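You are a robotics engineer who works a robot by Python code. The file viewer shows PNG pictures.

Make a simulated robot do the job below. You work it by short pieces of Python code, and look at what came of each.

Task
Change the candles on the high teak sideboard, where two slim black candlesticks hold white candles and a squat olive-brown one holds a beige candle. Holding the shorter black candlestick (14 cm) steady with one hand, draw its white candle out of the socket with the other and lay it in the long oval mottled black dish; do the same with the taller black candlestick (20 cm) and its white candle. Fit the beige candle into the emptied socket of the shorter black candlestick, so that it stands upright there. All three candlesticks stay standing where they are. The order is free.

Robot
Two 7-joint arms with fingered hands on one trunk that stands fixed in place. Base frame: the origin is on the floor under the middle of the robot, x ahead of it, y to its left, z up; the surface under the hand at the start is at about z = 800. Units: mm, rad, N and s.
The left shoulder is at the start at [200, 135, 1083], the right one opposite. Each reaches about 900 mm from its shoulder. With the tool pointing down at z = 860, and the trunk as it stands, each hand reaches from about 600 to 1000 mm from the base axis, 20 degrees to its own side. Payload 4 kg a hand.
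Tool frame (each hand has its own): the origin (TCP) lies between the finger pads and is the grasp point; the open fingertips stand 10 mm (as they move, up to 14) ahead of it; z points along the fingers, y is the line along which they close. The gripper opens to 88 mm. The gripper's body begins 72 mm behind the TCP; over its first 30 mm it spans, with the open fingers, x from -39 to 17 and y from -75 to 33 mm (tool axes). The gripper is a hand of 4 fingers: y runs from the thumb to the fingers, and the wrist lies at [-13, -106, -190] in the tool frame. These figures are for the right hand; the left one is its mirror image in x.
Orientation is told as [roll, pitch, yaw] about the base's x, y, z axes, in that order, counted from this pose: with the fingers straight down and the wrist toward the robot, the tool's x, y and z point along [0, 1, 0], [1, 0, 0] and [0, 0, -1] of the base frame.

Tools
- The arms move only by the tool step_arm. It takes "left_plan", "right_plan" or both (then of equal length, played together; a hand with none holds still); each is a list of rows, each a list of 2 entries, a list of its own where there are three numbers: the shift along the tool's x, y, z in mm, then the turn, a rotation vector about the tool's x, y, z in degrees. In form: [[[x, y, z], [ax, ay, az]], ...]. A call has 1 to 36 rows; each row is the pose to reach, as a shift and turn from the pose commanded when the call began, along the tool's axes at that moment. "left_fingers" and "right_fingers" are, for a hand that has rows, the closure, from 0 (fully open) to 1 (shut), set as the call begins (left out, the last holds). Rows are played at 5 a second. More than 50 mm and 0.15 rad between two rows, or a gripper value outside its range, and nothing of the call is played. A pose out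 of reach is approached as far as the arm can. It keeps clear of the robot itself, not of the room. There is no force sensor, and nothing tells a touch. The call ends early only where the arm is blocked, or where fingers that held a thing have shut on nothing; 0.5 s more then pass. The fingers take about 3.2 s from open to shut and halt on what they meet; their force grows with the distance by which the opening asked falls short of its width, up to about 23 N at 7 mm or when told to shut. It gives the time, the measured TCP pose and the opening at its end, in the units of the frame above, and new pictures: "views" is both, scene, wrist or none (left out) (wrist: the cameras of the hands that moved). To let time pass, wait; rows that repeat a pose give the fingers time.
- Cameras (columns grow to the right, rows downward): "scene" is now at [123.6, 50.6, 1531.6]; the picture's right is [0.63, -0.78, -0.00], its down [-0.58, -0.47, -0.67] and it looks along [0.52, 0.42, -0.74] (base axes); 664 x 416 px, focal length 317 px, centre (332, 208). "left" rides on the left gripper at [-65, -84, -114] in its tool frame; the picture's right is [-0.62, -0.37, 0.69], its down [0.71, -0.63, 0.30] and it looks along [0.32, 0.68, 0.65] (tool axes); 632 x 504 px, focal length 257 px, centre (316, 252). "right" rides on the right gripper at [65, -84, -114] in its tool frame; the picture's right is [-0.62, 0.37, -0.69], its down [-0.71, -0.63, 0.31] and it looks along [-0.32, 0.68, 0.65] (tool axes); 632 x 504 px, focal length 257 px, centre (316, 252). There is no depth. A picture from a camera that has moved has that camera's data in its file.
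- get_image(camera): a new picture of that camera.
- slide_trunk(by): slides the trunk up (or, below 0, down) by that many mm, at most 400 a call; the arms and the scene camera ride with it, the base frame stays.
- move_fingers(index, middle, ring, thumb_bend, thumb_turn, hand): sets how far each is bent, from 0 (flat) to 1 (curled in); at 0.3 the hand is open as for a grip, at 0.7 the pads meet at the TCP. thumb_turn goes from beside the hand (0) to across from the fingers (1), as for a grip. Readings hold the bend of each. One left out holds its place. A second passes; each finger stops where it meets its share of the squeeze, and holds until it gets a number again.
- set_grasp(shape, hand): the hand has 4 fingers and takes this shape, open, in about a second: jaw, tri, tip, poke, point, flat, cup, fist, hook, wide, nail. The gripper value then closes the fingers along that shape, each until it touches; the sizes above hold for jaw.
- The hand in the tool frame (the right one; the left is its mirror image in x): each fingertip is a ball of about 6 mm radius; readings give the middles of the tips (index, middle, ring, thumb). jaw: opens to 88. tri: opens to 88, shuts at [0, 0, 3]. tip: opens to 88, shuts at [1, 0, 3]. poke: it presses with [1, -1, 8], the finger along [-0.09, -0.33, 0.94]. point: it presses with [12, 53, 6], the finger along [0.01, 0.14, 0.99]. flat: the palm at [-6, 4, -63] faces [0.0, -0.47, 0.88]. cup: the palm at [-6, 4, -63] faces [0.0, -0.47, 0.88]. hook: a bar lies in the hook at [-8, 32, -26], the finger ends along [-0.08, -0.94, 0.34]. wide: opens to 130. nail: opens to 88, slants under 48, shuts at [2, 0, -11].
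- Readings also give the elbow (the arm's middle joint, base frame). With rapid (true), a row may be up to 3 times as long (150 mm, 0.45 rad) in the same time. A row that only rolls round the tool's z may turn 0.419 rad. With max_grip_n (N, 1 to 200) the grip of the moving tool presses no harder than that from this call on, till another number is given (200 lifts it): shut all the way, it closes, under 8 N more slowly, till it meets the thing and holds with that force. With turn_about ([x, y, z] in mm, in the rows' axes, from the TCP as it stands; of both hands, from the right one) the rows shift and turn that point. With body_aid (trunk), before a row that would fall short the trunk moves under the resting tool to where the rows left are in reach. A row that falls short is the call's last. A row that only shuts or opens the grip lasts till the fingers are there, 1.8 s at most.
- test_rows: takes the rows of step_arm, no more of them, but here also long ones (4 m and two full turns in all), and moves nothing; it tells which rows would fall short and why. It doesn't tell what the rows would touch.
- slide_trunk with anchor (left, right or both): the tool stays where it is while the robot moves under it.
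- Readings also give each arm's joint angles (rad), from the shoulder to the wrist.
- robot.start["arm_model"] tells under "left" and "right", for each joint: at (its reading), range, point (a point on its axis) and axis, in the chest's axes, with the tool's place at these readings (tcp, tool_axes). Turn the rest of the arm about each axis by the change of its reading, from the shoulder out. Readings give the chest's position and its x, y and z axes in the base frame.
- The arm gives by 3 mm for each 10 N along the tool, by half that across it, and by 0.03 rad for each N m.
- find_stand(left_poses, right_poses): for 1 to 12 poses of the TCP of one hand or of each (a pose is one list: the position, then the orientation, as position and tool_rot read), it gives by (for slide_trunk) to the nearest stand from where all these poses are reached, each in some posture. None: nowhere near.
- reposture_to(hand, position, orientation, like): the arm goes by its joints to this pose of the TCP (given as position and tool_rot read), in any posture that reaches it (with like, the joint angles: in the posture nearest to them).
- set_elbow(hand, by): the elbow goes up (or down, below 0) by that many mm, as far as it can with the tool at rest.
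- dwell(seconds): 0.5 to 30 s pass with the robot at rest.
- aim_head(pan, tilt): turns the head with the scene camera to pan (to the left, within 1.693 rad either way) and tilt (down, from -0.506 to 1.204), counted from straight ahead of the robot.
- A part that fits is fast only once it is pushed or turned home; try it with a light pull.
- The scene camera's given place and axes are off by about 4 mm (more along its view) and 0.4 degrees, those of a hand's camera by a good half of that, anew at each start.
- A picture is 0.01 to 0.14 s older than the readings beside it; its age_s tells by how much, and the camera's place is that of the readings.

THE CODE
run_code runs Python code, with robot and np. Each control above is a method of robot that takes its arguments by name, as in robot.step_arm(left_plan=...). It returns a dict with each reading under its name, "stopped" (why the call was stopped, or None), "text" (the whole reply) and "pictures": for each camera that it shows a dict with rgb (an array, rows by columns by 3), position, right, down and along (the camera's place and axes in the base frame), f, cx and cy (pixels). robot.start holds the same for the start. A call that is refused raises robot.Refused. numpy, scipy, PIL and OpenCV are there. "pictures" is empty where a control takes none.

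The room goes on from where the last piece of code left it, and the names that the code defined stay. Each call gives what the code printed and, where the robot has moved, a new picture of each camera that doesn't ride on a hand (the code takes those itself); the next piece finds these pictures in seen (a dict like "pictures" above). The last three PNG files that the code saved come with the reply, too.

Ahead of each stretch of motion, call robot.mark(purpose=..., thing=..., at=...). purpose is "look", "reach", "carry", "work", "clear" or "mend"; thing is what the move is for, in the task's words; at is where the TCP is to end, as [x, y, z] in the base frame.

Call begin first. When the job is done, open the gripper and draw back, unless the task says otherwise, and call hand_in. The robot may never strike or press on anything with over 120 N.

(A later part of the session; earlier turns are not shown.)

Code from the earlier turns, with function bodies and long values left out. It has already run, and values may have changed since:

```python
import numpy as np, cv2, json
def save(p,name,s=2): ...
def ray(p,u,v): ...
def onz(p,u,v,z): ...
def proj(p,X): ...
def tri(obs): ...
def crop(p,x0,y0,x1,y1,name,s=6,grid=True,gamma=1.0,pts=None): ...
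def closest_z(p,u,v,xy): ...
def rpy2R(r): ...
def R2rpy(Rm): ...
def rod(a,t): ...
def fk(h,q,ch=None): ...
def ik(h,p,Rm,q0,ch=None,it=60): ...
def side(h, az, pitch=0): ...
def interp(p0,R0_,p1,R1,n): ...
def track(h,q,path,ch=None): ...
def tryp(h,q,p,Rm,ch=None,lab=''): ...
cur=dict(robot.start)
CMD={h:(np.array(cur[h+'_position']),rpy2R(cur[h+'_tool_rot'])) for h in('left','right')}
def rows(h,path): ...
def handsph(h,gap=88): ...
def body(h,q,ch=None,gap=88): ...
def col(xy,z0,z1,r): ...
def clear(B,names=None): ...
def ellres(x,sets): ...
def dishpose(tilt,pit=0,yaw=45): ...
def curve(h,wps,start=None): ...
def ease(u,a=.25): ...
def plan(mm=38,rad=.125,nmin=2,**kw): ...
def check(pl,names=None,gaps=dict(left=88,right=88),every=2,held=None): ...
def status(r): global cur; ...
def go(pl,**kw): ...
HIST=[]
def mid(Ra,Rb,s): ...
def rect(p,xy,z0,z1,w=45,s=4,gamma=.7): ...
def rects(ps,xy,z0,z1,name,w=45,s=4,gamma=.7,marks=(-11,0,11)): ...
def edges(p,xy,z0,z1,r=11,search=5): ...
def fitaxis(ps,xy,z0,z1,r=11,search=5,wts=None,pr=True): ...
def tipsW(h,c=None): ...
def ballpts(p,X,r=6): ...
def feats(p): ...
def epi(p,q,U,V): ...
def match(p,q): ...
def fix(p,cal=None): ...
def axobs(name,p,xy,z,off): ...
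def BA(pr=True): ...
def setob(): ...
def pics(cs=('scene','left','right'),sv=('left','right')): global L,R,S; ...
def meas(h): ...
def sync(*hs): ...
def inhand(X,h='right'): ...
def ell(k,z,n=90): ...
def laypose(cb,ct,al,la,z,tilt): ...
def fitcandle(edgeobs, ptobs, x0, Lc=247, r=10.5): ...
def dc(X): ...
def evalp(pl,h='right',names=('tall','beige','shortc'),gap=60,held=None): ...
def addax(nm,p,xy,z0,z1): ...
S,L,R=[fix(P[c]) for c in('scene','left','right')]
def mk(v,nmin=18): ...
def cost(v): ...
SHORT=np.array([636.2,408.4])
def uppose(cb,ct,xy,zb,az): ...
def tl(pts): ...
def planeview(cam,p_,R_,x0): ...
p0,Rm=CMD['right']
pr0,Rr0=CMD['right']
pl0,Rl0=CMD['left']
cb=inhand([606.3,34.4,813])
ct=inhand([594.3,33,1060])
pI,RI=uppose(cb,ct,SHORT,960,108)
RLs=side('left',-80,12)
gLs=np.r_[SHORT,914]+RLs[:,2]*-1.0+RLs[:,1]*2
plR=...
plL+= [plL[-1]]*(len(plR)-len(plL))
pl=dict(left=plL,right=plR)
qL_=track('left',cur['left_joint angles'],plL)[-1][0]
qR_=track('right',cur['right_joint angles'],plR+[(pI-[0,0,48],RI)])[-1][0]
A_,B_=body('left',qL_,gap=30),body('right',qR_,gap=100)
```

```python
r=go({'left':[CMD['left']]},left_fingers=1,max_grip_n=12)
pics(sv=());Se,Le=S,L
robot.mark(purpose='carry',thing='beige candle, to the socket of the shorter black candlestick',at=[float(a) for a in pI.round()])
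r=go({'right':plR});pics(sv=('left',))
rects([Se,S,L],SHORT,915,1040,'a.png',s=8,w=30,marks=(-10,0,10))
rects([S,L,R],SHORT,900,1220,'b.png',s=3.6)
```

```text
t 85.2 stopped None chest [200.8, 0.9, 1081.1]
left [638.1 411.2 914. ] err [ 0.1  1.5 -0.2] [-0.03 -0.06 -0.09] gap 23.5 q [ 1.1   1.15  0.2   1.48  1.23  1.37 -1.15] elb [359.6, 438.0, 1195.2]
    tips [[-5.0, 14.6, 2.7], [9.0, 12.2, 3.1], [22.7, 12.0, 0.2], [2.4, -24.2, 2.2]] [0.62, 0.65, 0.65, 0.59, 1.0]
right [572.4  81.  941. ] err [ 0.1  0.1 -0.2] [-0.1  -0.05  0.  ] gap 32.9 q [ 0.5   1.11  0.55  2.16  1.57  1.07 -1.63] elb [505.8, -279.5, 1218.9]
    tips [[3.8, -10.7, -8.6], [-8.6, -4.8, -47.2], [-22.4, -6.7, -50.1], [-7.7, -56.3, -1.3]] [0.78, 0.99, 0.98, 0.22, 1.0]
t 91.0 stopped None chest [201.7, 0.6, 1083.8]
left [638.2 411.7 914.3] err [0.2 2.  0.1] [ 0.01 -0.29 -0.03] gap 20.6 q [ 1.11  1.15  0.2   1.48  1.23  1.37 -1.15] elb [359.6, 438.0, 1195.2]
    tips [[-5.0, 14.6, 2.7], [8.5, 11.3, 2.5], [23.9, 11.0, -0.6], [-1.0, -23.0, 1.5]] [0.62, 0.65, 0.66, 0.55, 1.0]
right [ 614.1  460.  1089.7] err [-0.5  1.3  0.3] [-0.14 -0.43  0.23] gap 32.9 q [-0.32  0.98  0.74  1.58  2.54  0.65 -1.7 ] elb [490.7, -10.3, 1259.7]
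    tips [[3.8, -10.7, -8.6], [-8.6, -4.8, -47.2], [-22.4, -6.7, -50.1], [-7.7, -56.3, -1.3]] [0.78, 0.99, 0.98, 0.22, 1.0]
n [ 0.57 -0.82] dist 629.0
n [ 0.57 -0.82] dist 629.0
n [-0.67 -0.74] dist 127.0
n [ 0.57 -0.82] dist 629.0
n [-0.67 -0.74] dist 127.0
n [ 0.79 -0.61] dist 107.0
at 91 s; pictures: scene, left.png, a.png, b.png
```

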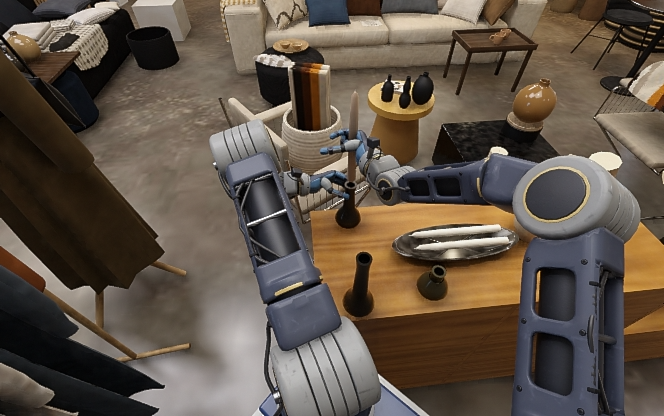

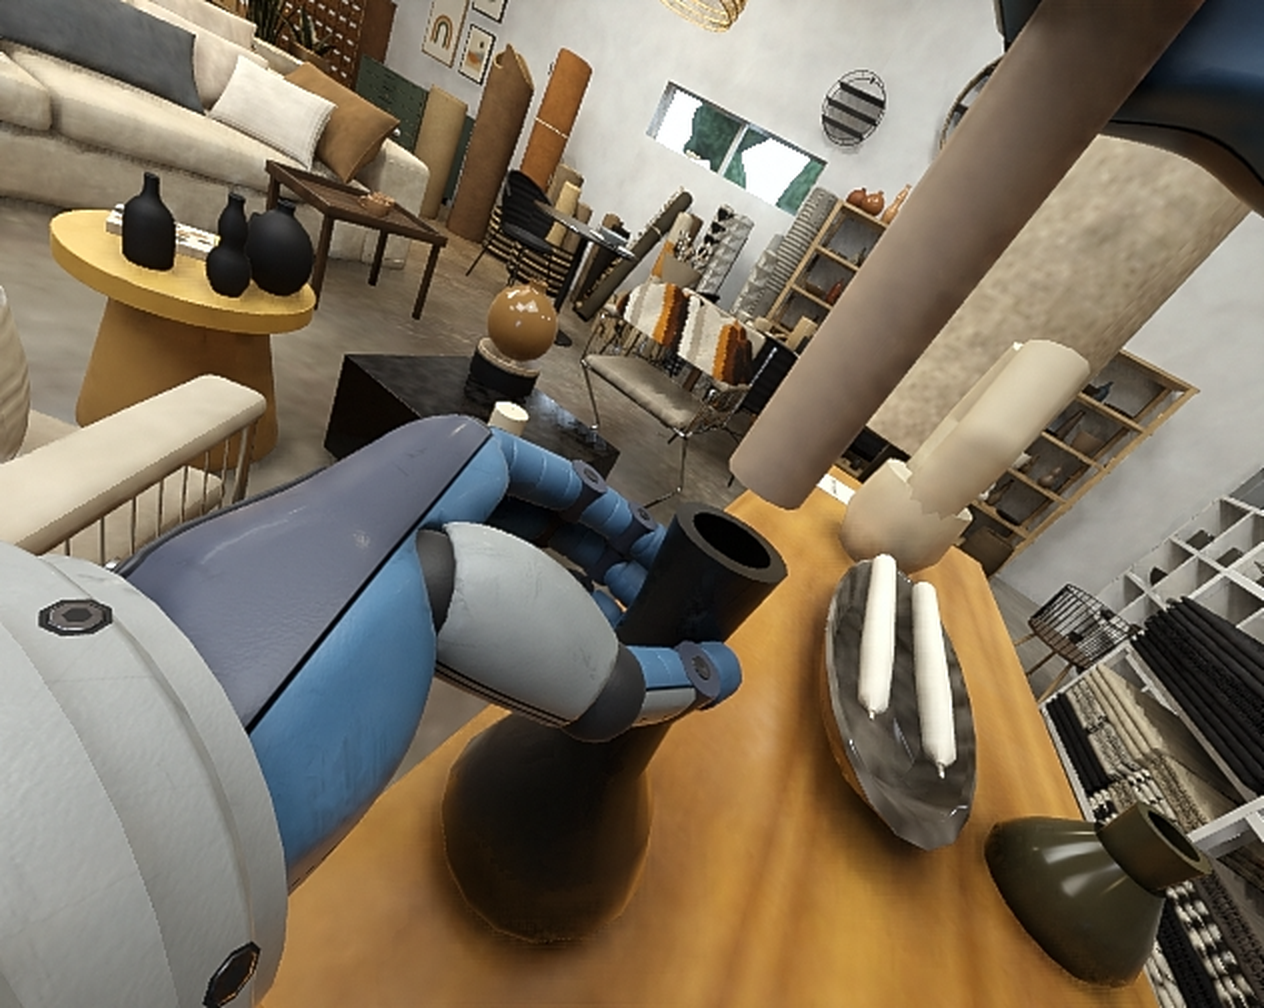

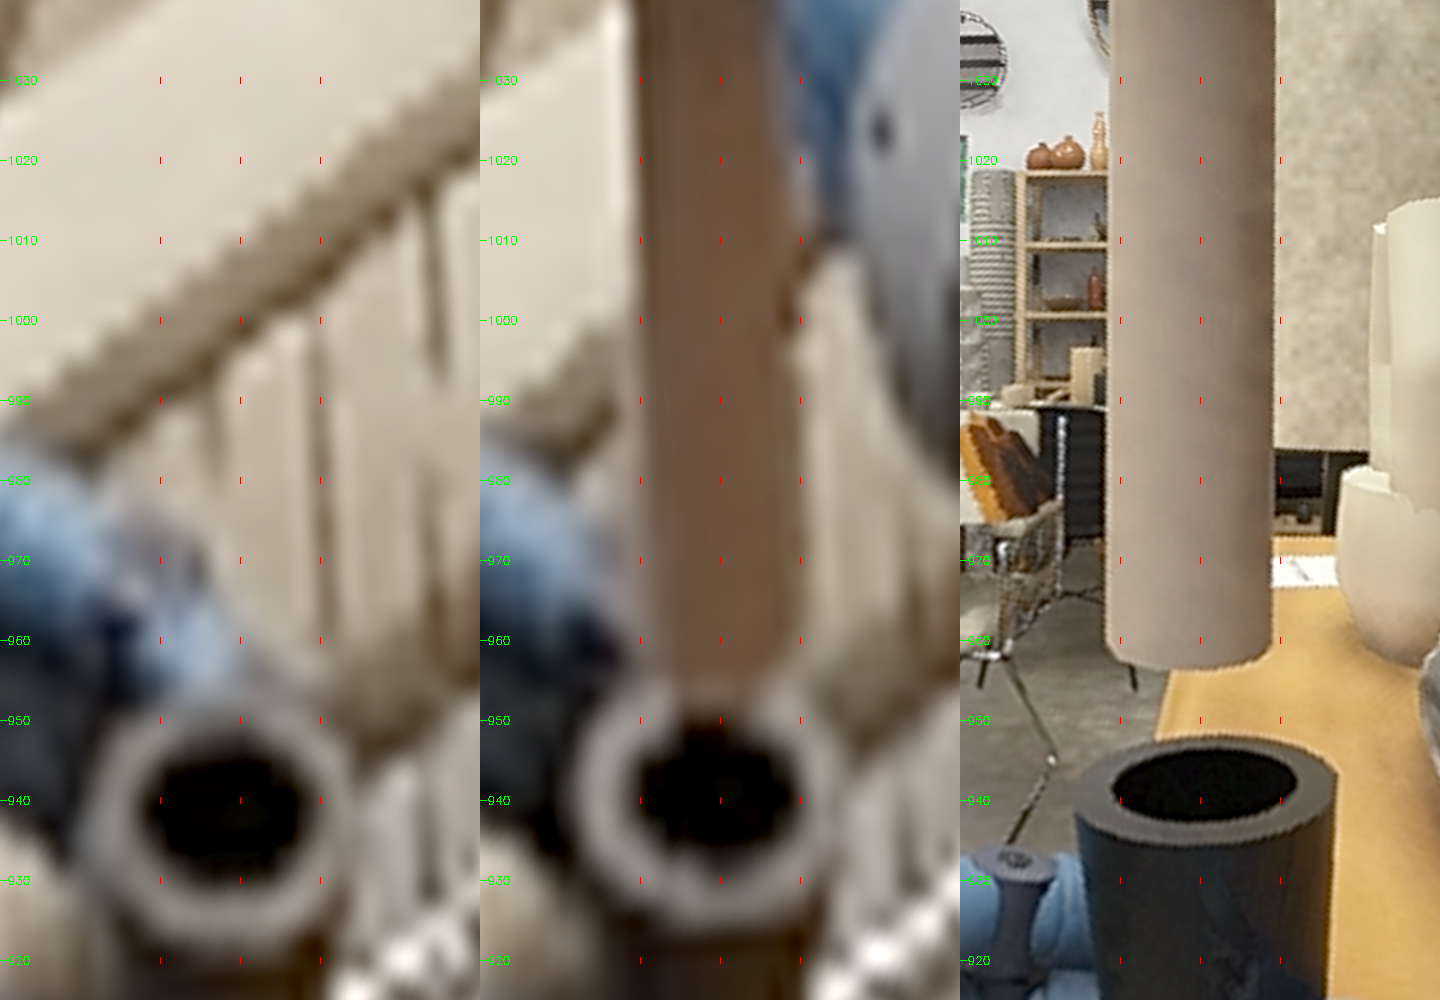

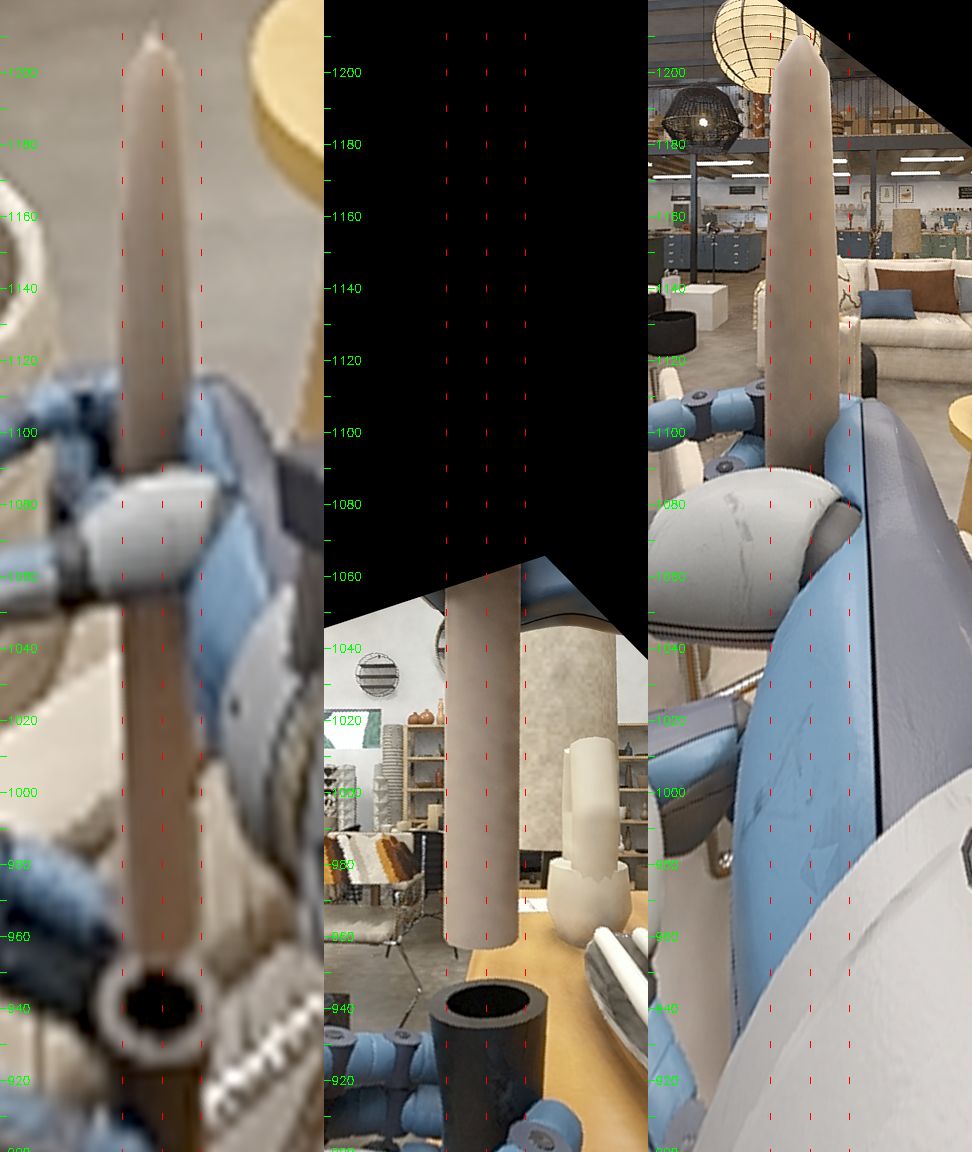

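```python
Hb=HIST[-3]
rects([fix(Hb['left']),Le,L,fix(Hb['scene']),S],SHORT,750,970,'a.png',s=3,w=50,marks=(-38,0,38),gamma=.55)
```

```text
n [-0.67 -0.74] dist 127.0
n [-0.67 -0.74] dist 127.0
n [-0.67 -0.74] dist 127.0
n [ 0.57 -0.82] dist 629.0
n [ 0.57 -0.82] dist 629.0
at 91 s; pictures: a.png
```

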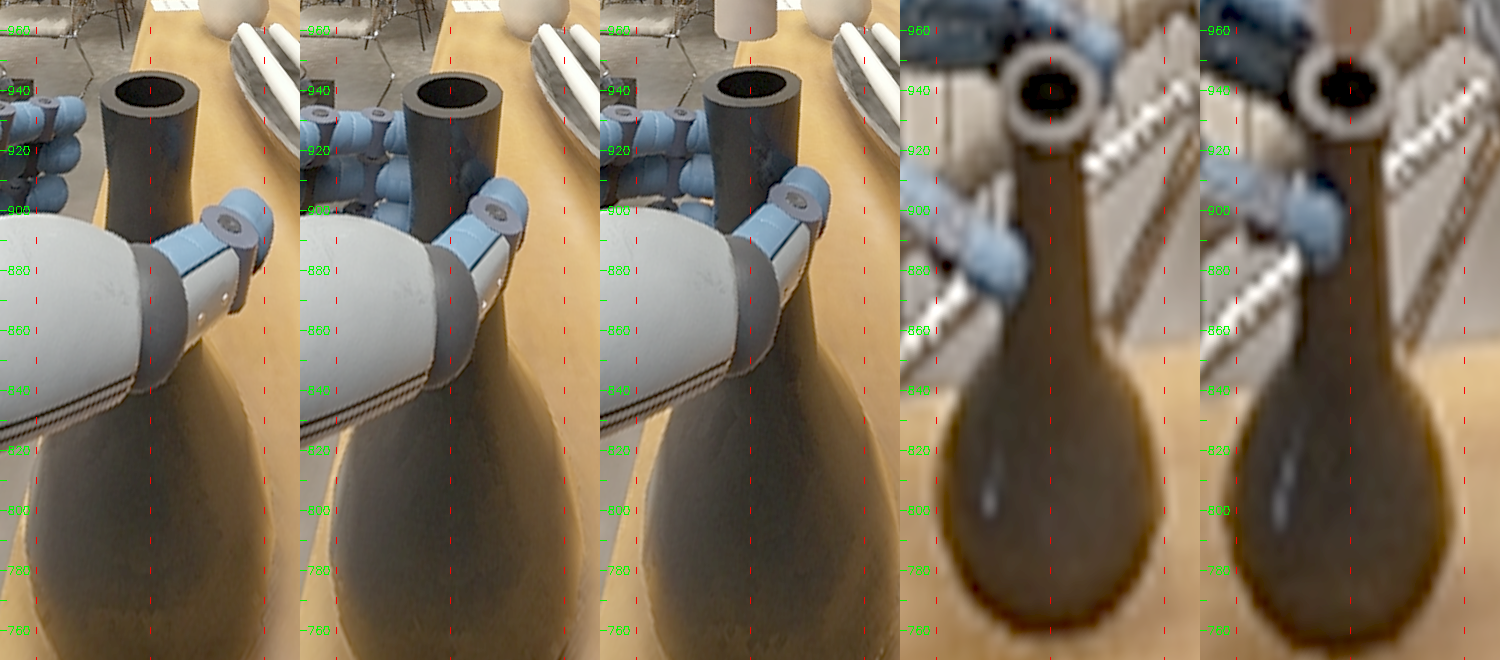

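```python
sync('left');p0,Rm=CMD['left'];d=np.array([628.8,407.5,914.3])-p0
robot.mark(purpose='mend',thing='shorter black candlestick',at=[629,408,914])
r=go({'left':[(p0+d*s,Rm) for s in (.15,.4,.65,.87,1)]},left_fingers=.63);pics(sv=('left',))
SH2=np.array([628,405.7])
rects([S,L],SH2,915,1040,'a.png',s=8,w=30,marks=(-10,0,10))
rects([L,S],SH2,750,970,'b.png',s=4,w=50,marks=(-38,0,38),gamma=.55)
```

```text
t 92.5 stopped None chest [201.7, 0.6, 1083.8]
left [629.1 405.9 913. ] err [ 0.3 -1.6 -1.3] [-0.17  0.32  0.11] gap 32.2 q [ 1.12  1.14  0.2   1.52  1.23  1.37 -1.17] elb [354.8, 438.8, 1201.3]
    tips [[-5.2, 22.2, 4.3], [9.9, 23.2, 4.3], [23.6, 23.2, -0.6], [-0.6, -23.6, 3.5]] [0.55, 0.55, 0.55, 0.54, 1.0]
right [ 614.2  459.8 1089.7] err [-0.4  1.1  0.3] [-0.14 -0.43  0.23] gap 32.9 q [-0.32  0.98  0.74  1.58  2.54  0.65 -1.7 ] elb [490.2, -12.1, 1261.9]
    tips [[3.8, -10.7, -8.6], [-8.6, -4.8, -47.2], [-22.4, -6.7, -50.1], [-7.7, -56.3, -1.3]] [0.78, 0.99, 0.98, 0.22, 1.0]
n [ 0.57 -0.82] dist 620.0
n [-0.65 -0.76] dist 128.0
n [-0.65 -0.76] dist 128.0
n [ 0.57 -0.82] dist 620.0
at 92 s; pictures: scene, left.png, a.png, b.png
```

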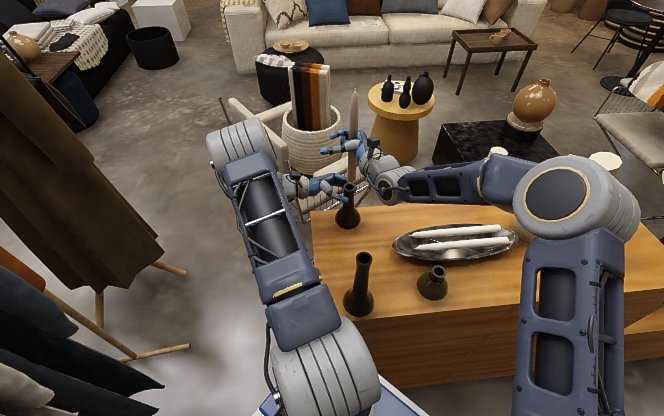

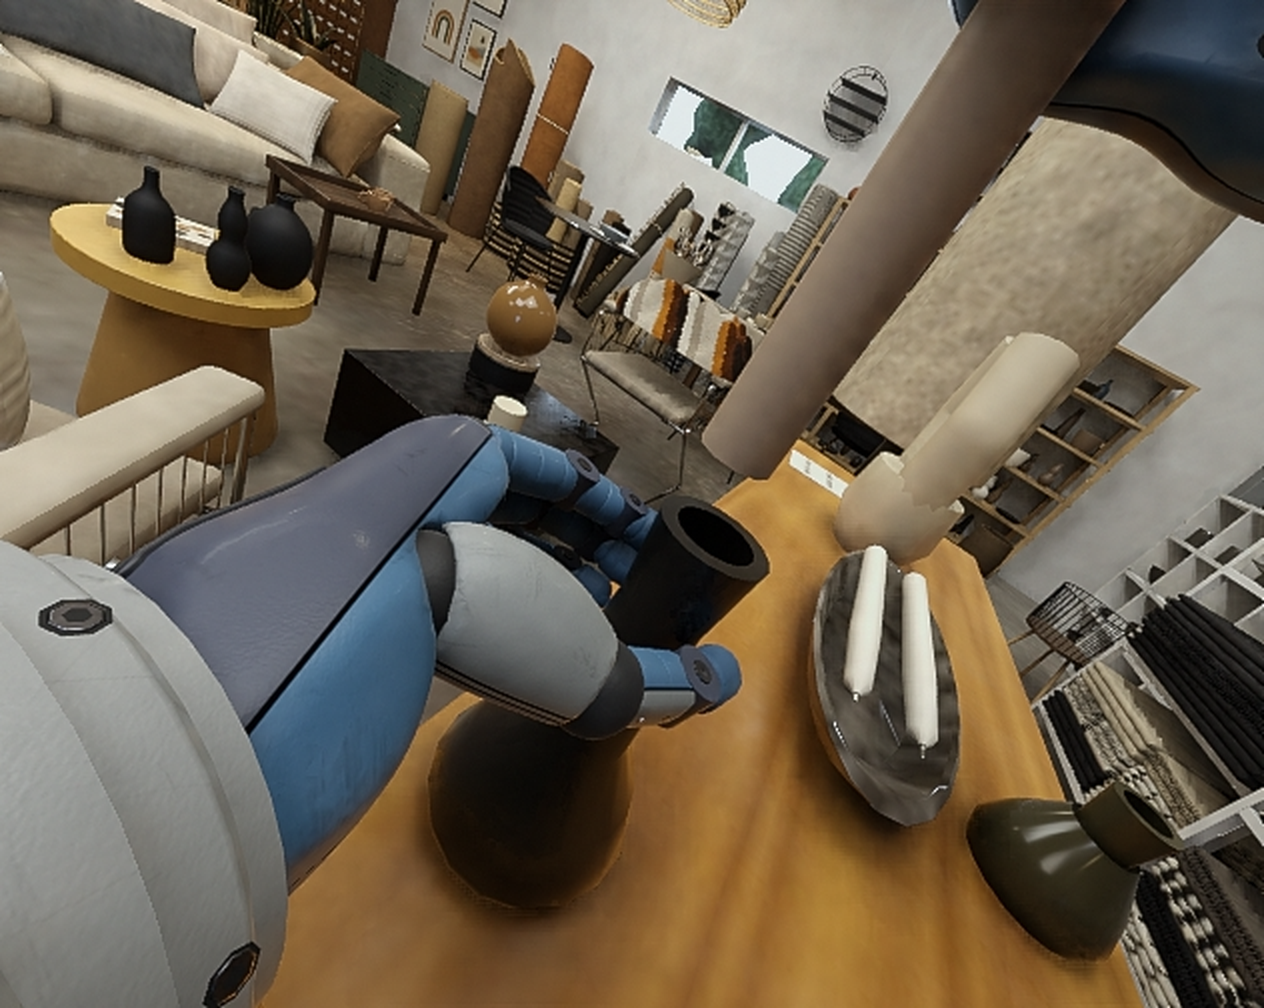

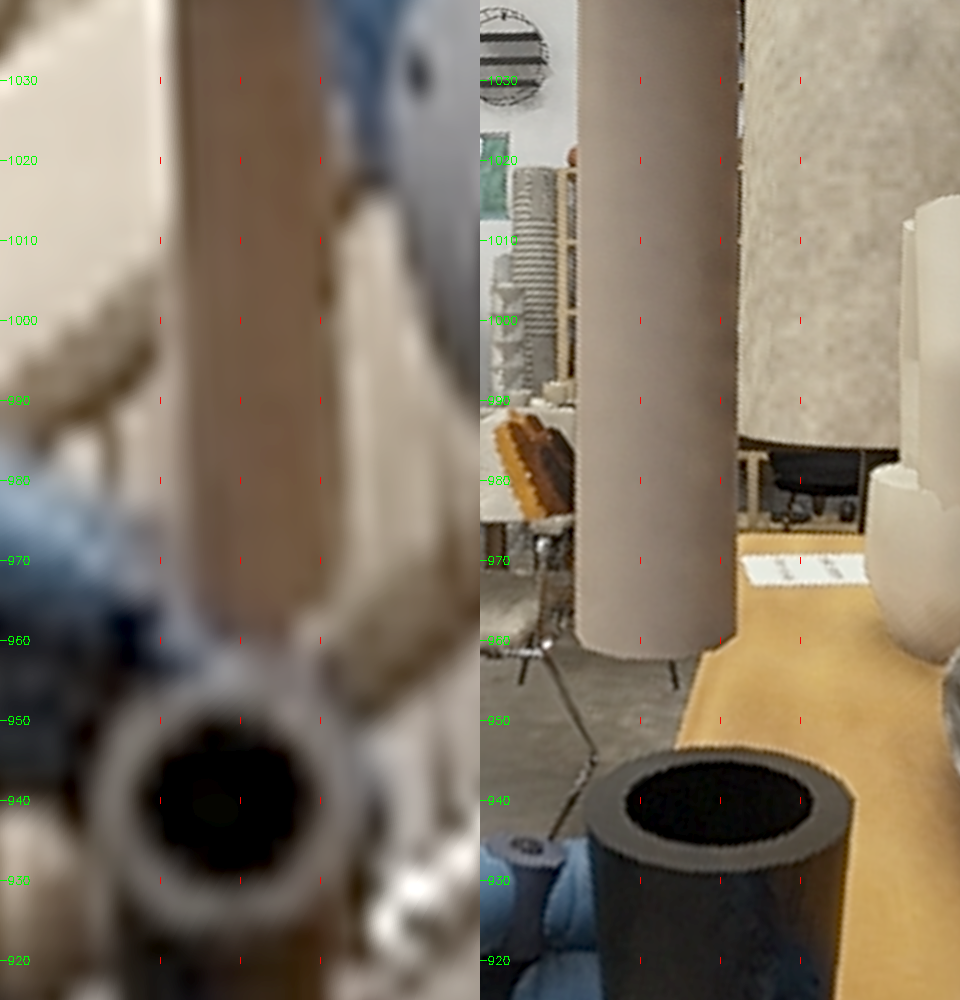

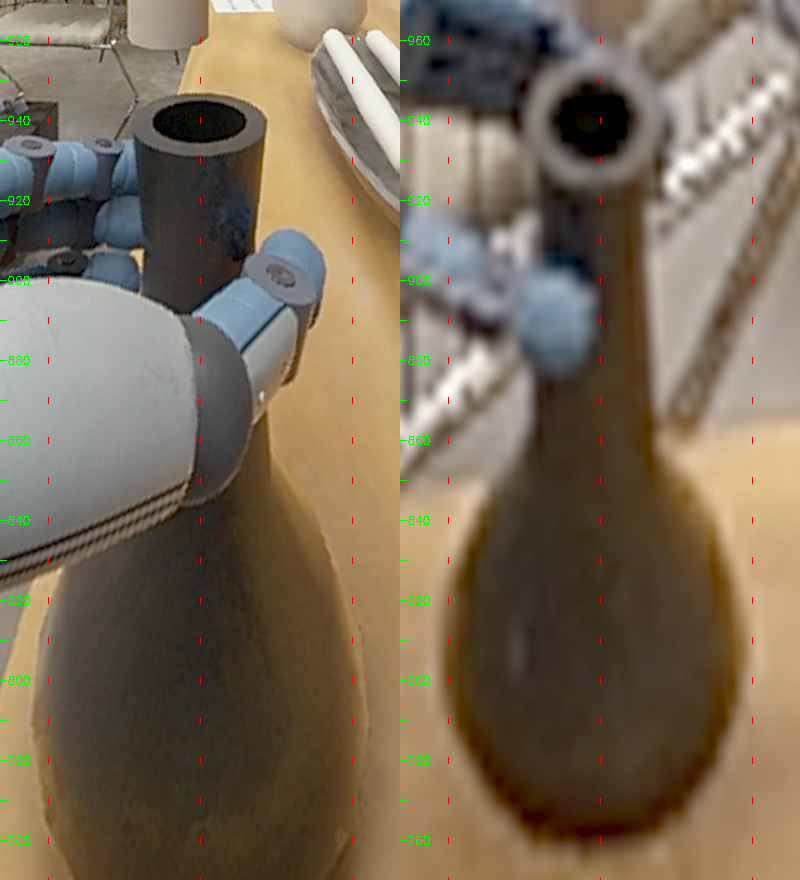

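```python
def solve2(nl,ol,ns,os): return np.linalg.solve(np.array([nl,ns]),np.array([ol,os]))
nL,nS=np.array([-.65,-.76]),np.array([.57,-.82])
SOCK=SH2+solve2(nL,-.1,nS,-2.0);CB=SH2+solve2(nL,-8.25,nS,3.1);print(SOCK,CB)
sync('right')
cb=inhand(np.r_[CB,960]);ct=inhand(np.r_[CB+[-2.9,1.0],1207])
pI,RI=uppose(cb,ct,SOCK+[.6,0],945.5,108)
robot.mark(purpose='work',thing='beige candle, into the socket of the shorter black candlestick',at=[float(a) for a in (pI-[0,0,28]).round()])
r=go(plan(mm=5,right=[(pI,RI)]));pics(sv=())
rects([S,L],SOCK,915,1040,'a.png',s=8,w=30,marks=(-10,0,10))
for p_ in (S,L): print(edges(p_,SOCK,965,1000,10.4,3))
```

```text
[626.51 407.1 ] [637.44 408.48]
t 94.0 stopped None chest [201.6, 0.6, 1083.8]
left [629.1 405.8 913. ] err [ 0.3 -1.7 -1.3] [-0.16  0.26  0.11] gap 32.8 q [ 1.12  1.14  0.2   1.52  1.23  1.37 -1.17] elb [354.8, 438.8, 1201.3]
    tips [[-5.2, 22.2, 4.3], [9.9, 23.2, 4.3], [23.6, 23.2, -0.6], [0.6, -21.9, 1.7]] [0.55, 0.54, 0.55, 0.53, 1.0]
right [ 605.4  455.6 1075.1] err [-0.2 -2.4 -0.6] [-0.07  0.11 -0.07] gap 32.9 q [-0.34  0.99  0.73  1.62  2.58  0.7  -1.72] elb [490.5, -9.8, 1256.3]
    tips [[3.8, -10.7, -8.6], [-8.6, -4.8, -47.2], [-22.4, -6.7, -50.1], [-7.7, -56.3, -1.3]] [0.78, 0.99, 0.98, 0.22, 1.0]
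n [ 0.57 -0.82] dist 620.0
n [-0.65 -0.76] dist 126.0
(array([ 0.57, -0.82]), np.float64(-0.3999999999999986), np.float64(19.1))
(array([-0.65, -0.76]), np.float64(0.15000000000000213), np.float64(21.0))
at 94 s; pictures: scene, a.png
```

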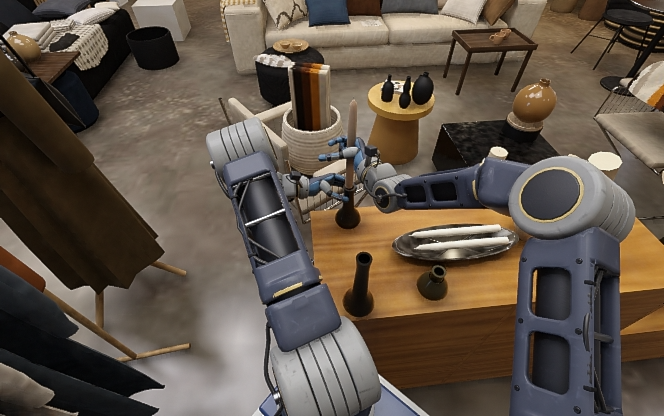

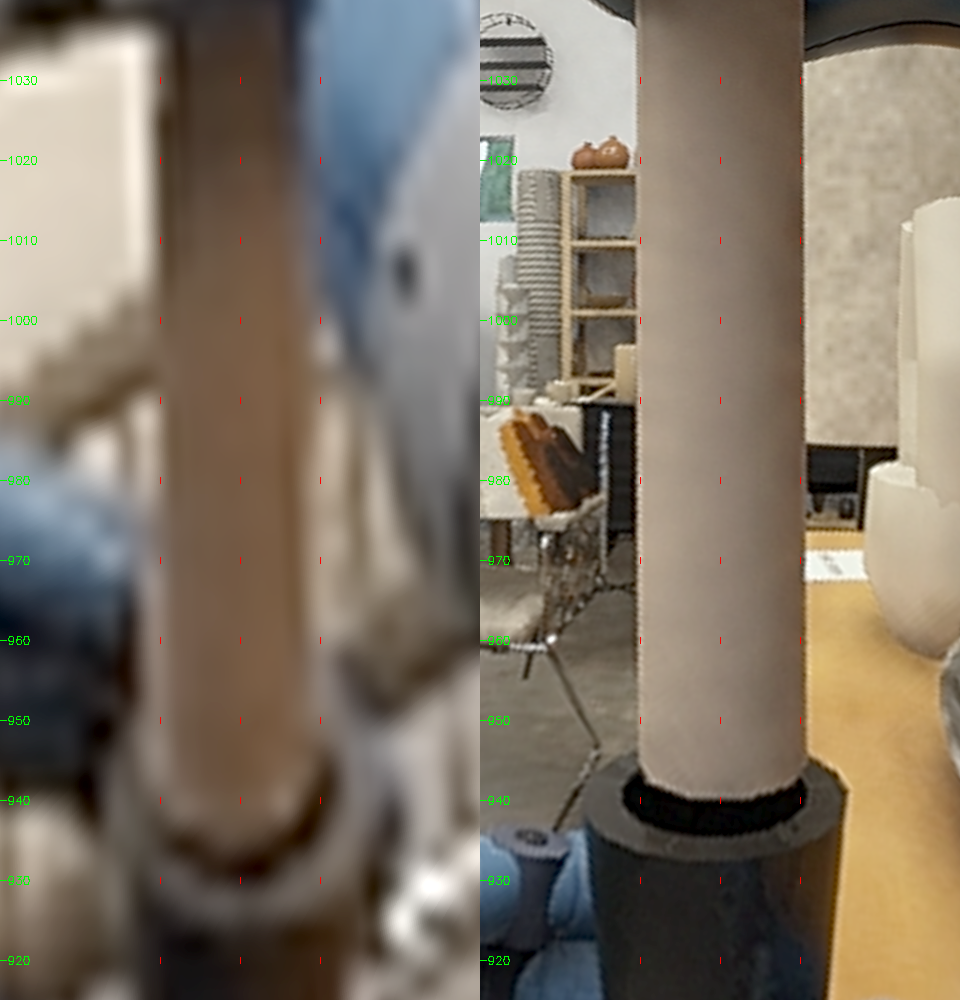

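```python
sync('right');p0,Rm=CMD['right'];pAb=p0+np.r_[-nL*.4,0];R_ab=R
r=go({'right':[(pAb-[0,0,z],Rm) for z in (1,2.5,4.5,6.5,8.5,10)]});pics(sv=())
rects([S,L],SOCK,915,1040,'a.png',s=8,w=30,marks=(-10,0,10))
rects([R_ab,R],SOCK,1120,1210,'b.png',s=8,w=20,marks=(-10,0,10))
```

```text
t 95.6 stopped None chest [201.5, 0.5, 1083.9]
left [628.9 405.9 912.9] err [ 0.1 -1.6 -1.4] [-0.16  0.26  0.11] gap 31.4 q [ 1.12  1.14  0.2   1.52  1.23  1.37 -1.17] elb [357.4, 439.7, 1201.9]
    tips [[-5.2, 22.2, 4.3], [9.9, 23.2, 4.3], [23.6, 23.2, -0.6], [-0.5, -22.0, 3.0]] [0.55, 0.54, 0.55, 0.56, 1.0]
right [ 605.8  457.8 1070.4] err [0.1 1.9 5.3] [-0.24 -0.2  -0.16] gap 32.9 q [-0.34  1.    0.72  1.62  2.58  0.71 -1.73] elb [491.0, -5.0, 1254.3]
    tips [[3.8, -10.7, -8.6], [-8.6, -4.8, -47.2], [-22.4, -6.7, -50.1], [-7.7, -56.3, -1.3]] [0.78, 0.99, 0.98, 0.22, 1.0]
n [ 0.57 -0.82] dist 620.0
n [-0.65 -0.76] dist 126.0
n [ 0.8  -0.61] dist 106.0
n [ 0.8 -0.6] dist 104.0
at 96 s; pictures: scene, a.png, b.png
```

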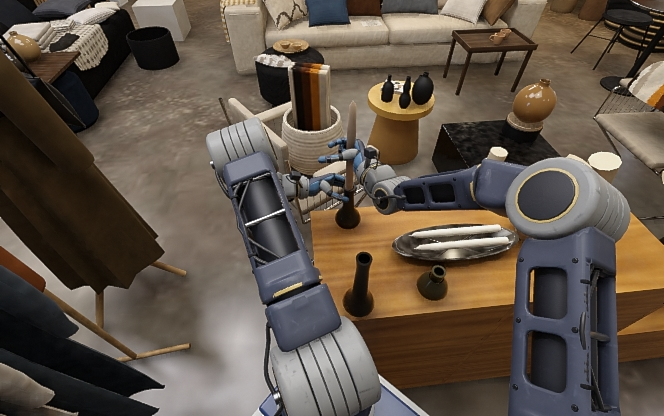

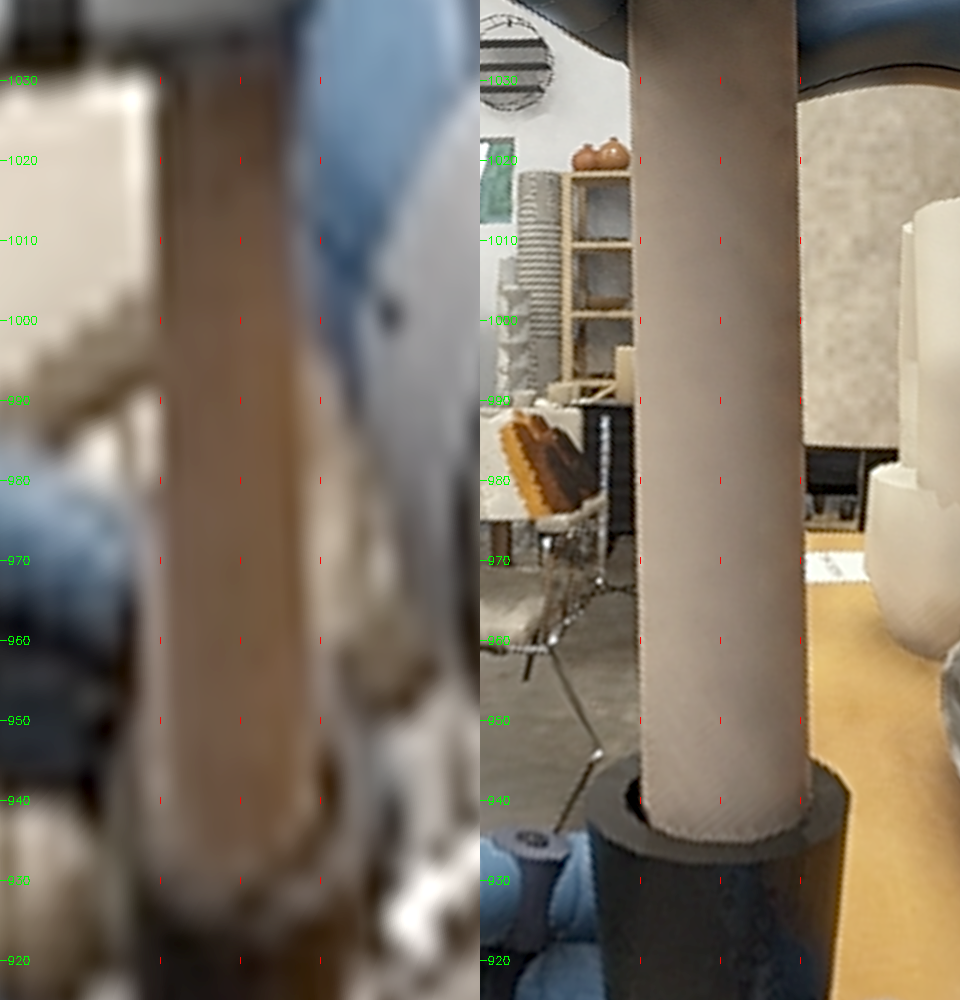

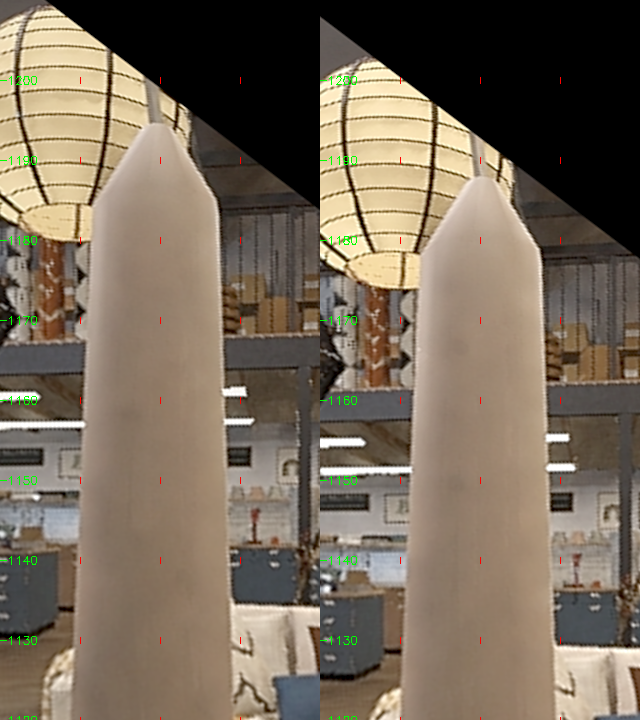

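```python
p0,Rm=CMD['right']
r=go({'right':[(p0+[0,0,3.5],Rm),(p0+[.5,-.2,6],Rm),(p0+[1.2,-.5,6.8],Rm)]});pics(sv=())
rects([S,L],SOCK,920,985,'a.png',s=15,w=22,marks=(-10,0,10),gamma=.5)
for p_ in (S,L): print(edges(p_,SOCK,950,985,10.4,3))
```

```text
t 96.4 stopped None chest [201.4, 0.8, 1081.6]
left [629.1 406.  913.1] err [ 0.3 -1.5 -1.2] [-0.16  0.26  0.11] gap 31.7 q [ 1.12  1.13  0.2   1.53  1.23  1.37 -1.17] elb [357.6, 439.5, 1203.1]
    tips [[-5.2, 22.2, 4.3], [9.9, 23.2, 4.3], [23.6, 23.2, -0.6], [-0.5, -22.0, 3.0]] [0.55, 0.54, 0.55, 0.55, 1.0]
right [ 607.2  457.5 1071.3] err [ 0.3  2.1 -0.6] [ 0.06  0.2  -0.18] gap 32.9 q [-0.33  1.    0.74  1.61  2.57  0.69 -1.73] elb [495.1, -6.3, 1252.8]
    tips [[3.8, -10.7, -8.6], [-8.6, -4.8, -47.2], [-22.4, -6.7, -50.1], [-7.7, -56.3, -1.3]] [0.78, 0.99, 0.98, 0.22, 1.0]
n [ 0.57 -0.82] dist 620.0
n [-0.65 -0.76] dist 126.0
(array([ 0.57, -0.82]), np.float64(0.10000000000000142), np.float64(25.9))
(array([-0.65, -0.76]), np.float64(-1.1499999999999986), np.float64(21.0))
at 96 s; pictures: scene, a.png
```

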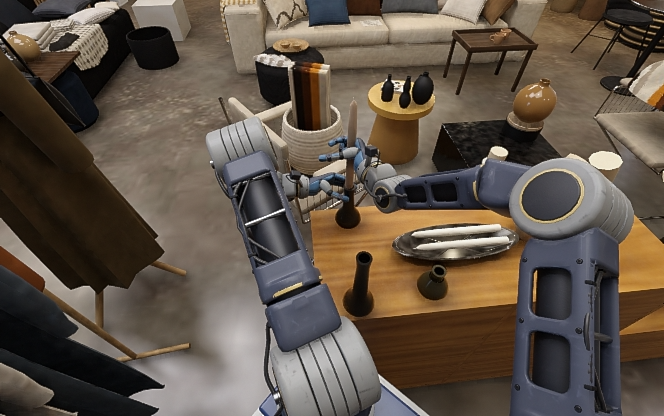

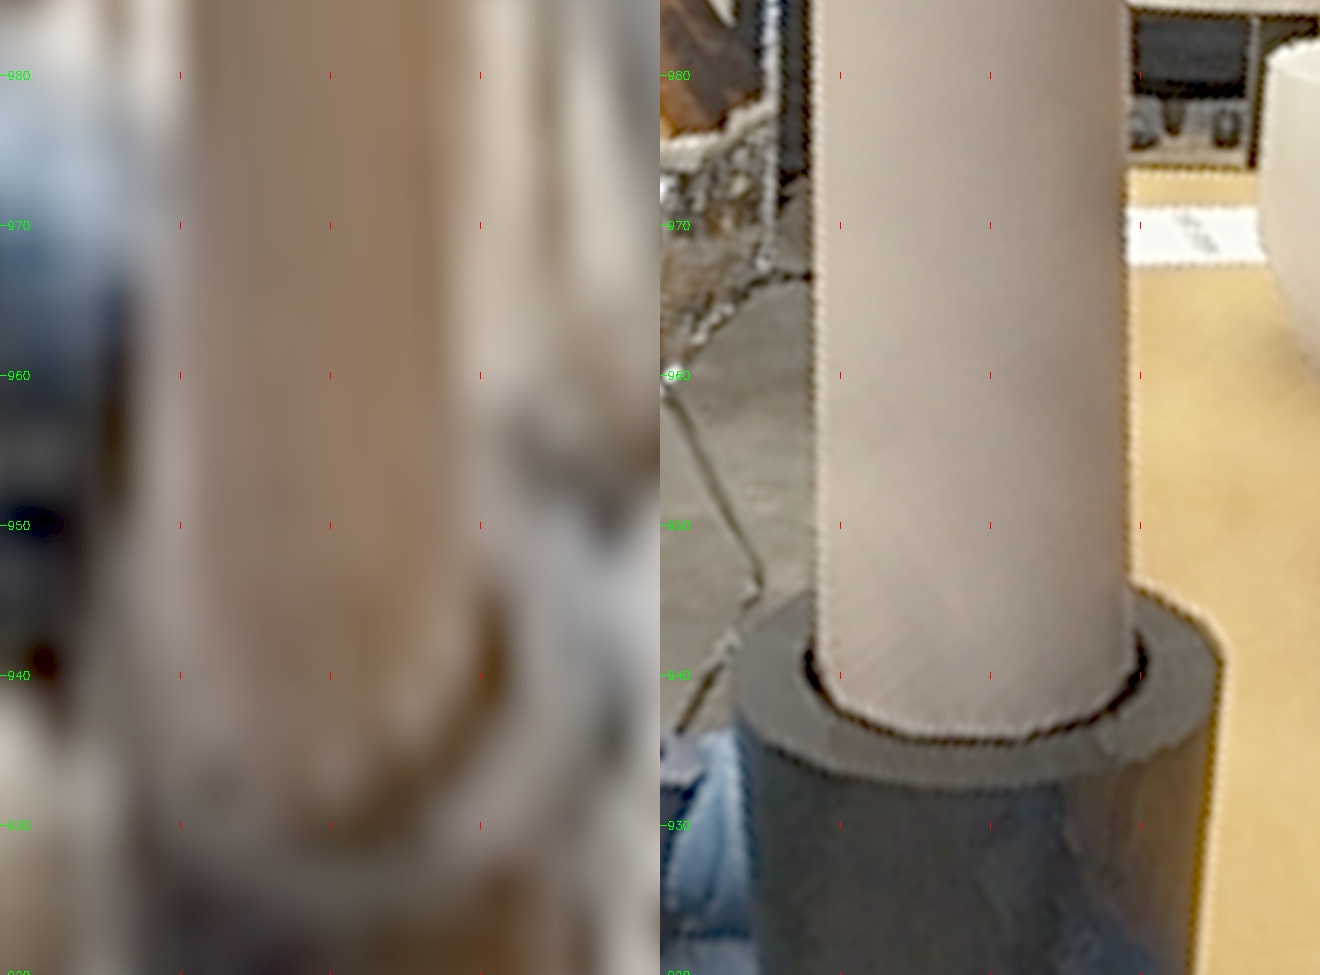

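```python
p0,Rm=CMD['right']
r=go({'right':[(p0+[1.2,-.7,0],Rm)]});pics(sv=())
rects([S,L],SOCK,920,985,'a.png',s=15,w=22,marks=(-10,0,10),gamma=.5)
for p_ in (S,L): print(edges(p_,SOCK,965,995,10.4,2))
```

```text
t 97.0 stopped None chest [201.4, 0.7, 1081.7]
left [629.1 406.  913.1] err [ 0.3 -1.5 -1.2] [-0.16  0.26  0.11] gap 31.7 q [ 1.12  1.13  0.2   1.53  1.23  1.37 -1.17] elb [357.6, 439.5, 1203.1]
    tips [[-5.2, 22.2, 4.3], [9.9, 23.2, 4.3], [23.6, 23.2, -0.6], [-0.5, -22.0, 3.0]] [0.55, 0.54, 0.55, 0.55, 1.0]
right [ 609.3  457.4 1071. ] err [ 1.2  2.7 -0.9] [ 0.31  0.34 -0.19] gap 32.9 q [-0.33  1.01  0.74  1.61  2.57  0.69 -1.73] elb [495.8, -10.1, 1251.3]
    tips [[3.8, -10.7, -8.6], [-8.6, -4.8, -47.2], [-22.4, -6.7, -50.1], [-7.7, -56.3, -1.3]] [0.78, 0.99, 0.98, 0.22, 1.0]
n [ 0.57 -0.82] dist 620.0
n [-0.65 -0.76] dist 126.0
(array([ 0.57, -0.82]), np.float64(0.3000000000000016), np.float64(20.1))
(array([-0.65, -0.76]), np.float64(-1.799999999999999), np.float64(20.7))
at 97 s; pictures: scene, a.png
```

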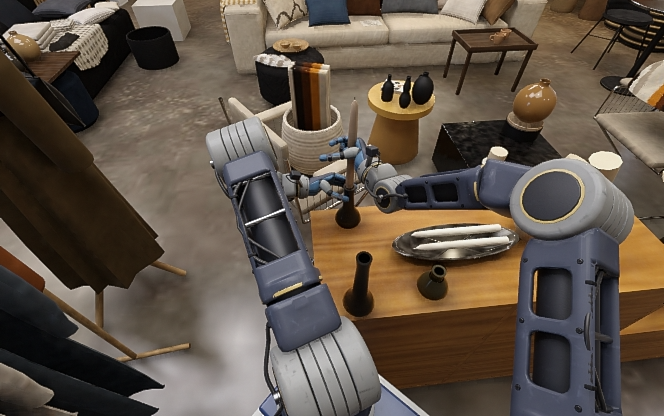

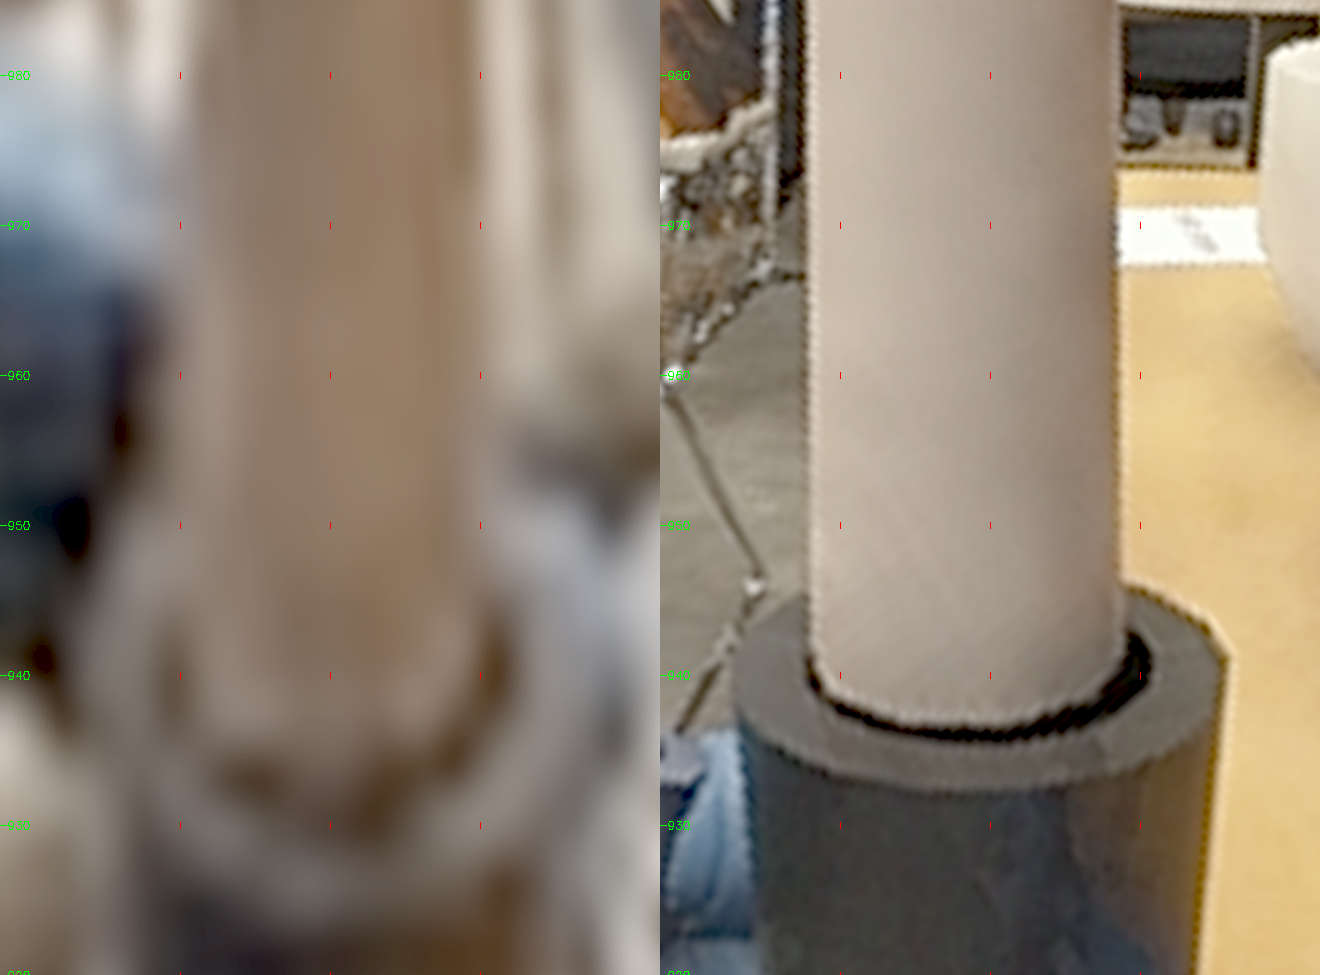

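```python
p0,Rm=CMD['right']
r=go({'right':[(p0+[0,-.4,-z],Rm) for z in (1.5,3,5)]});pics(sv=())
rects([S,L],SOCK,920,985,'a.png',s=15,w=22,marks=(-10,0,10),gamma=.5)
```

```text
t 98.0 stopped None chest [201.4, 0.7, 1081.7]
left [629.1 405.9 913. ] err [ 0.3 -1.6 -1.3] [-0.16  0.26  0.11] gap 33.6 q [ 1.12  1.13  0.2   1.53  1.23  1.37 -1.17] elb [357.6, 439.5, 1203.1]
    tips [[-5.2, 22.2, 4.3], [9.9, 23.2, 4.3], [23.6, 23.2, -0.6], [0.1, -22.5, 2.3]] [0.55, 0.54, 0.55, 0.52, 1.0]
right [ 608.8  456.  1067. ] err [0.7 1.7 0.1] [ 0.29  0.21 -0.13] gap 32.9 q [-0.33  1.02  0.74  1.62  2.57  0.7  -1.73] elb [496.9, -10.3, 1248.4]
    tips [[3.8, -10.7, -8.6], [-8.6, -4.8, -47.2], [-22.4, -6.7, -50.1], [-7.7, -56.3, -1.3]] [0.78, 0.99, 0.98, 0.22, 1.0]
n [ 0.57 -0.82] dist 620.0
n [-0.65 -0.76] dist 126.0
at 98 s; pictures: scene, a.png
```

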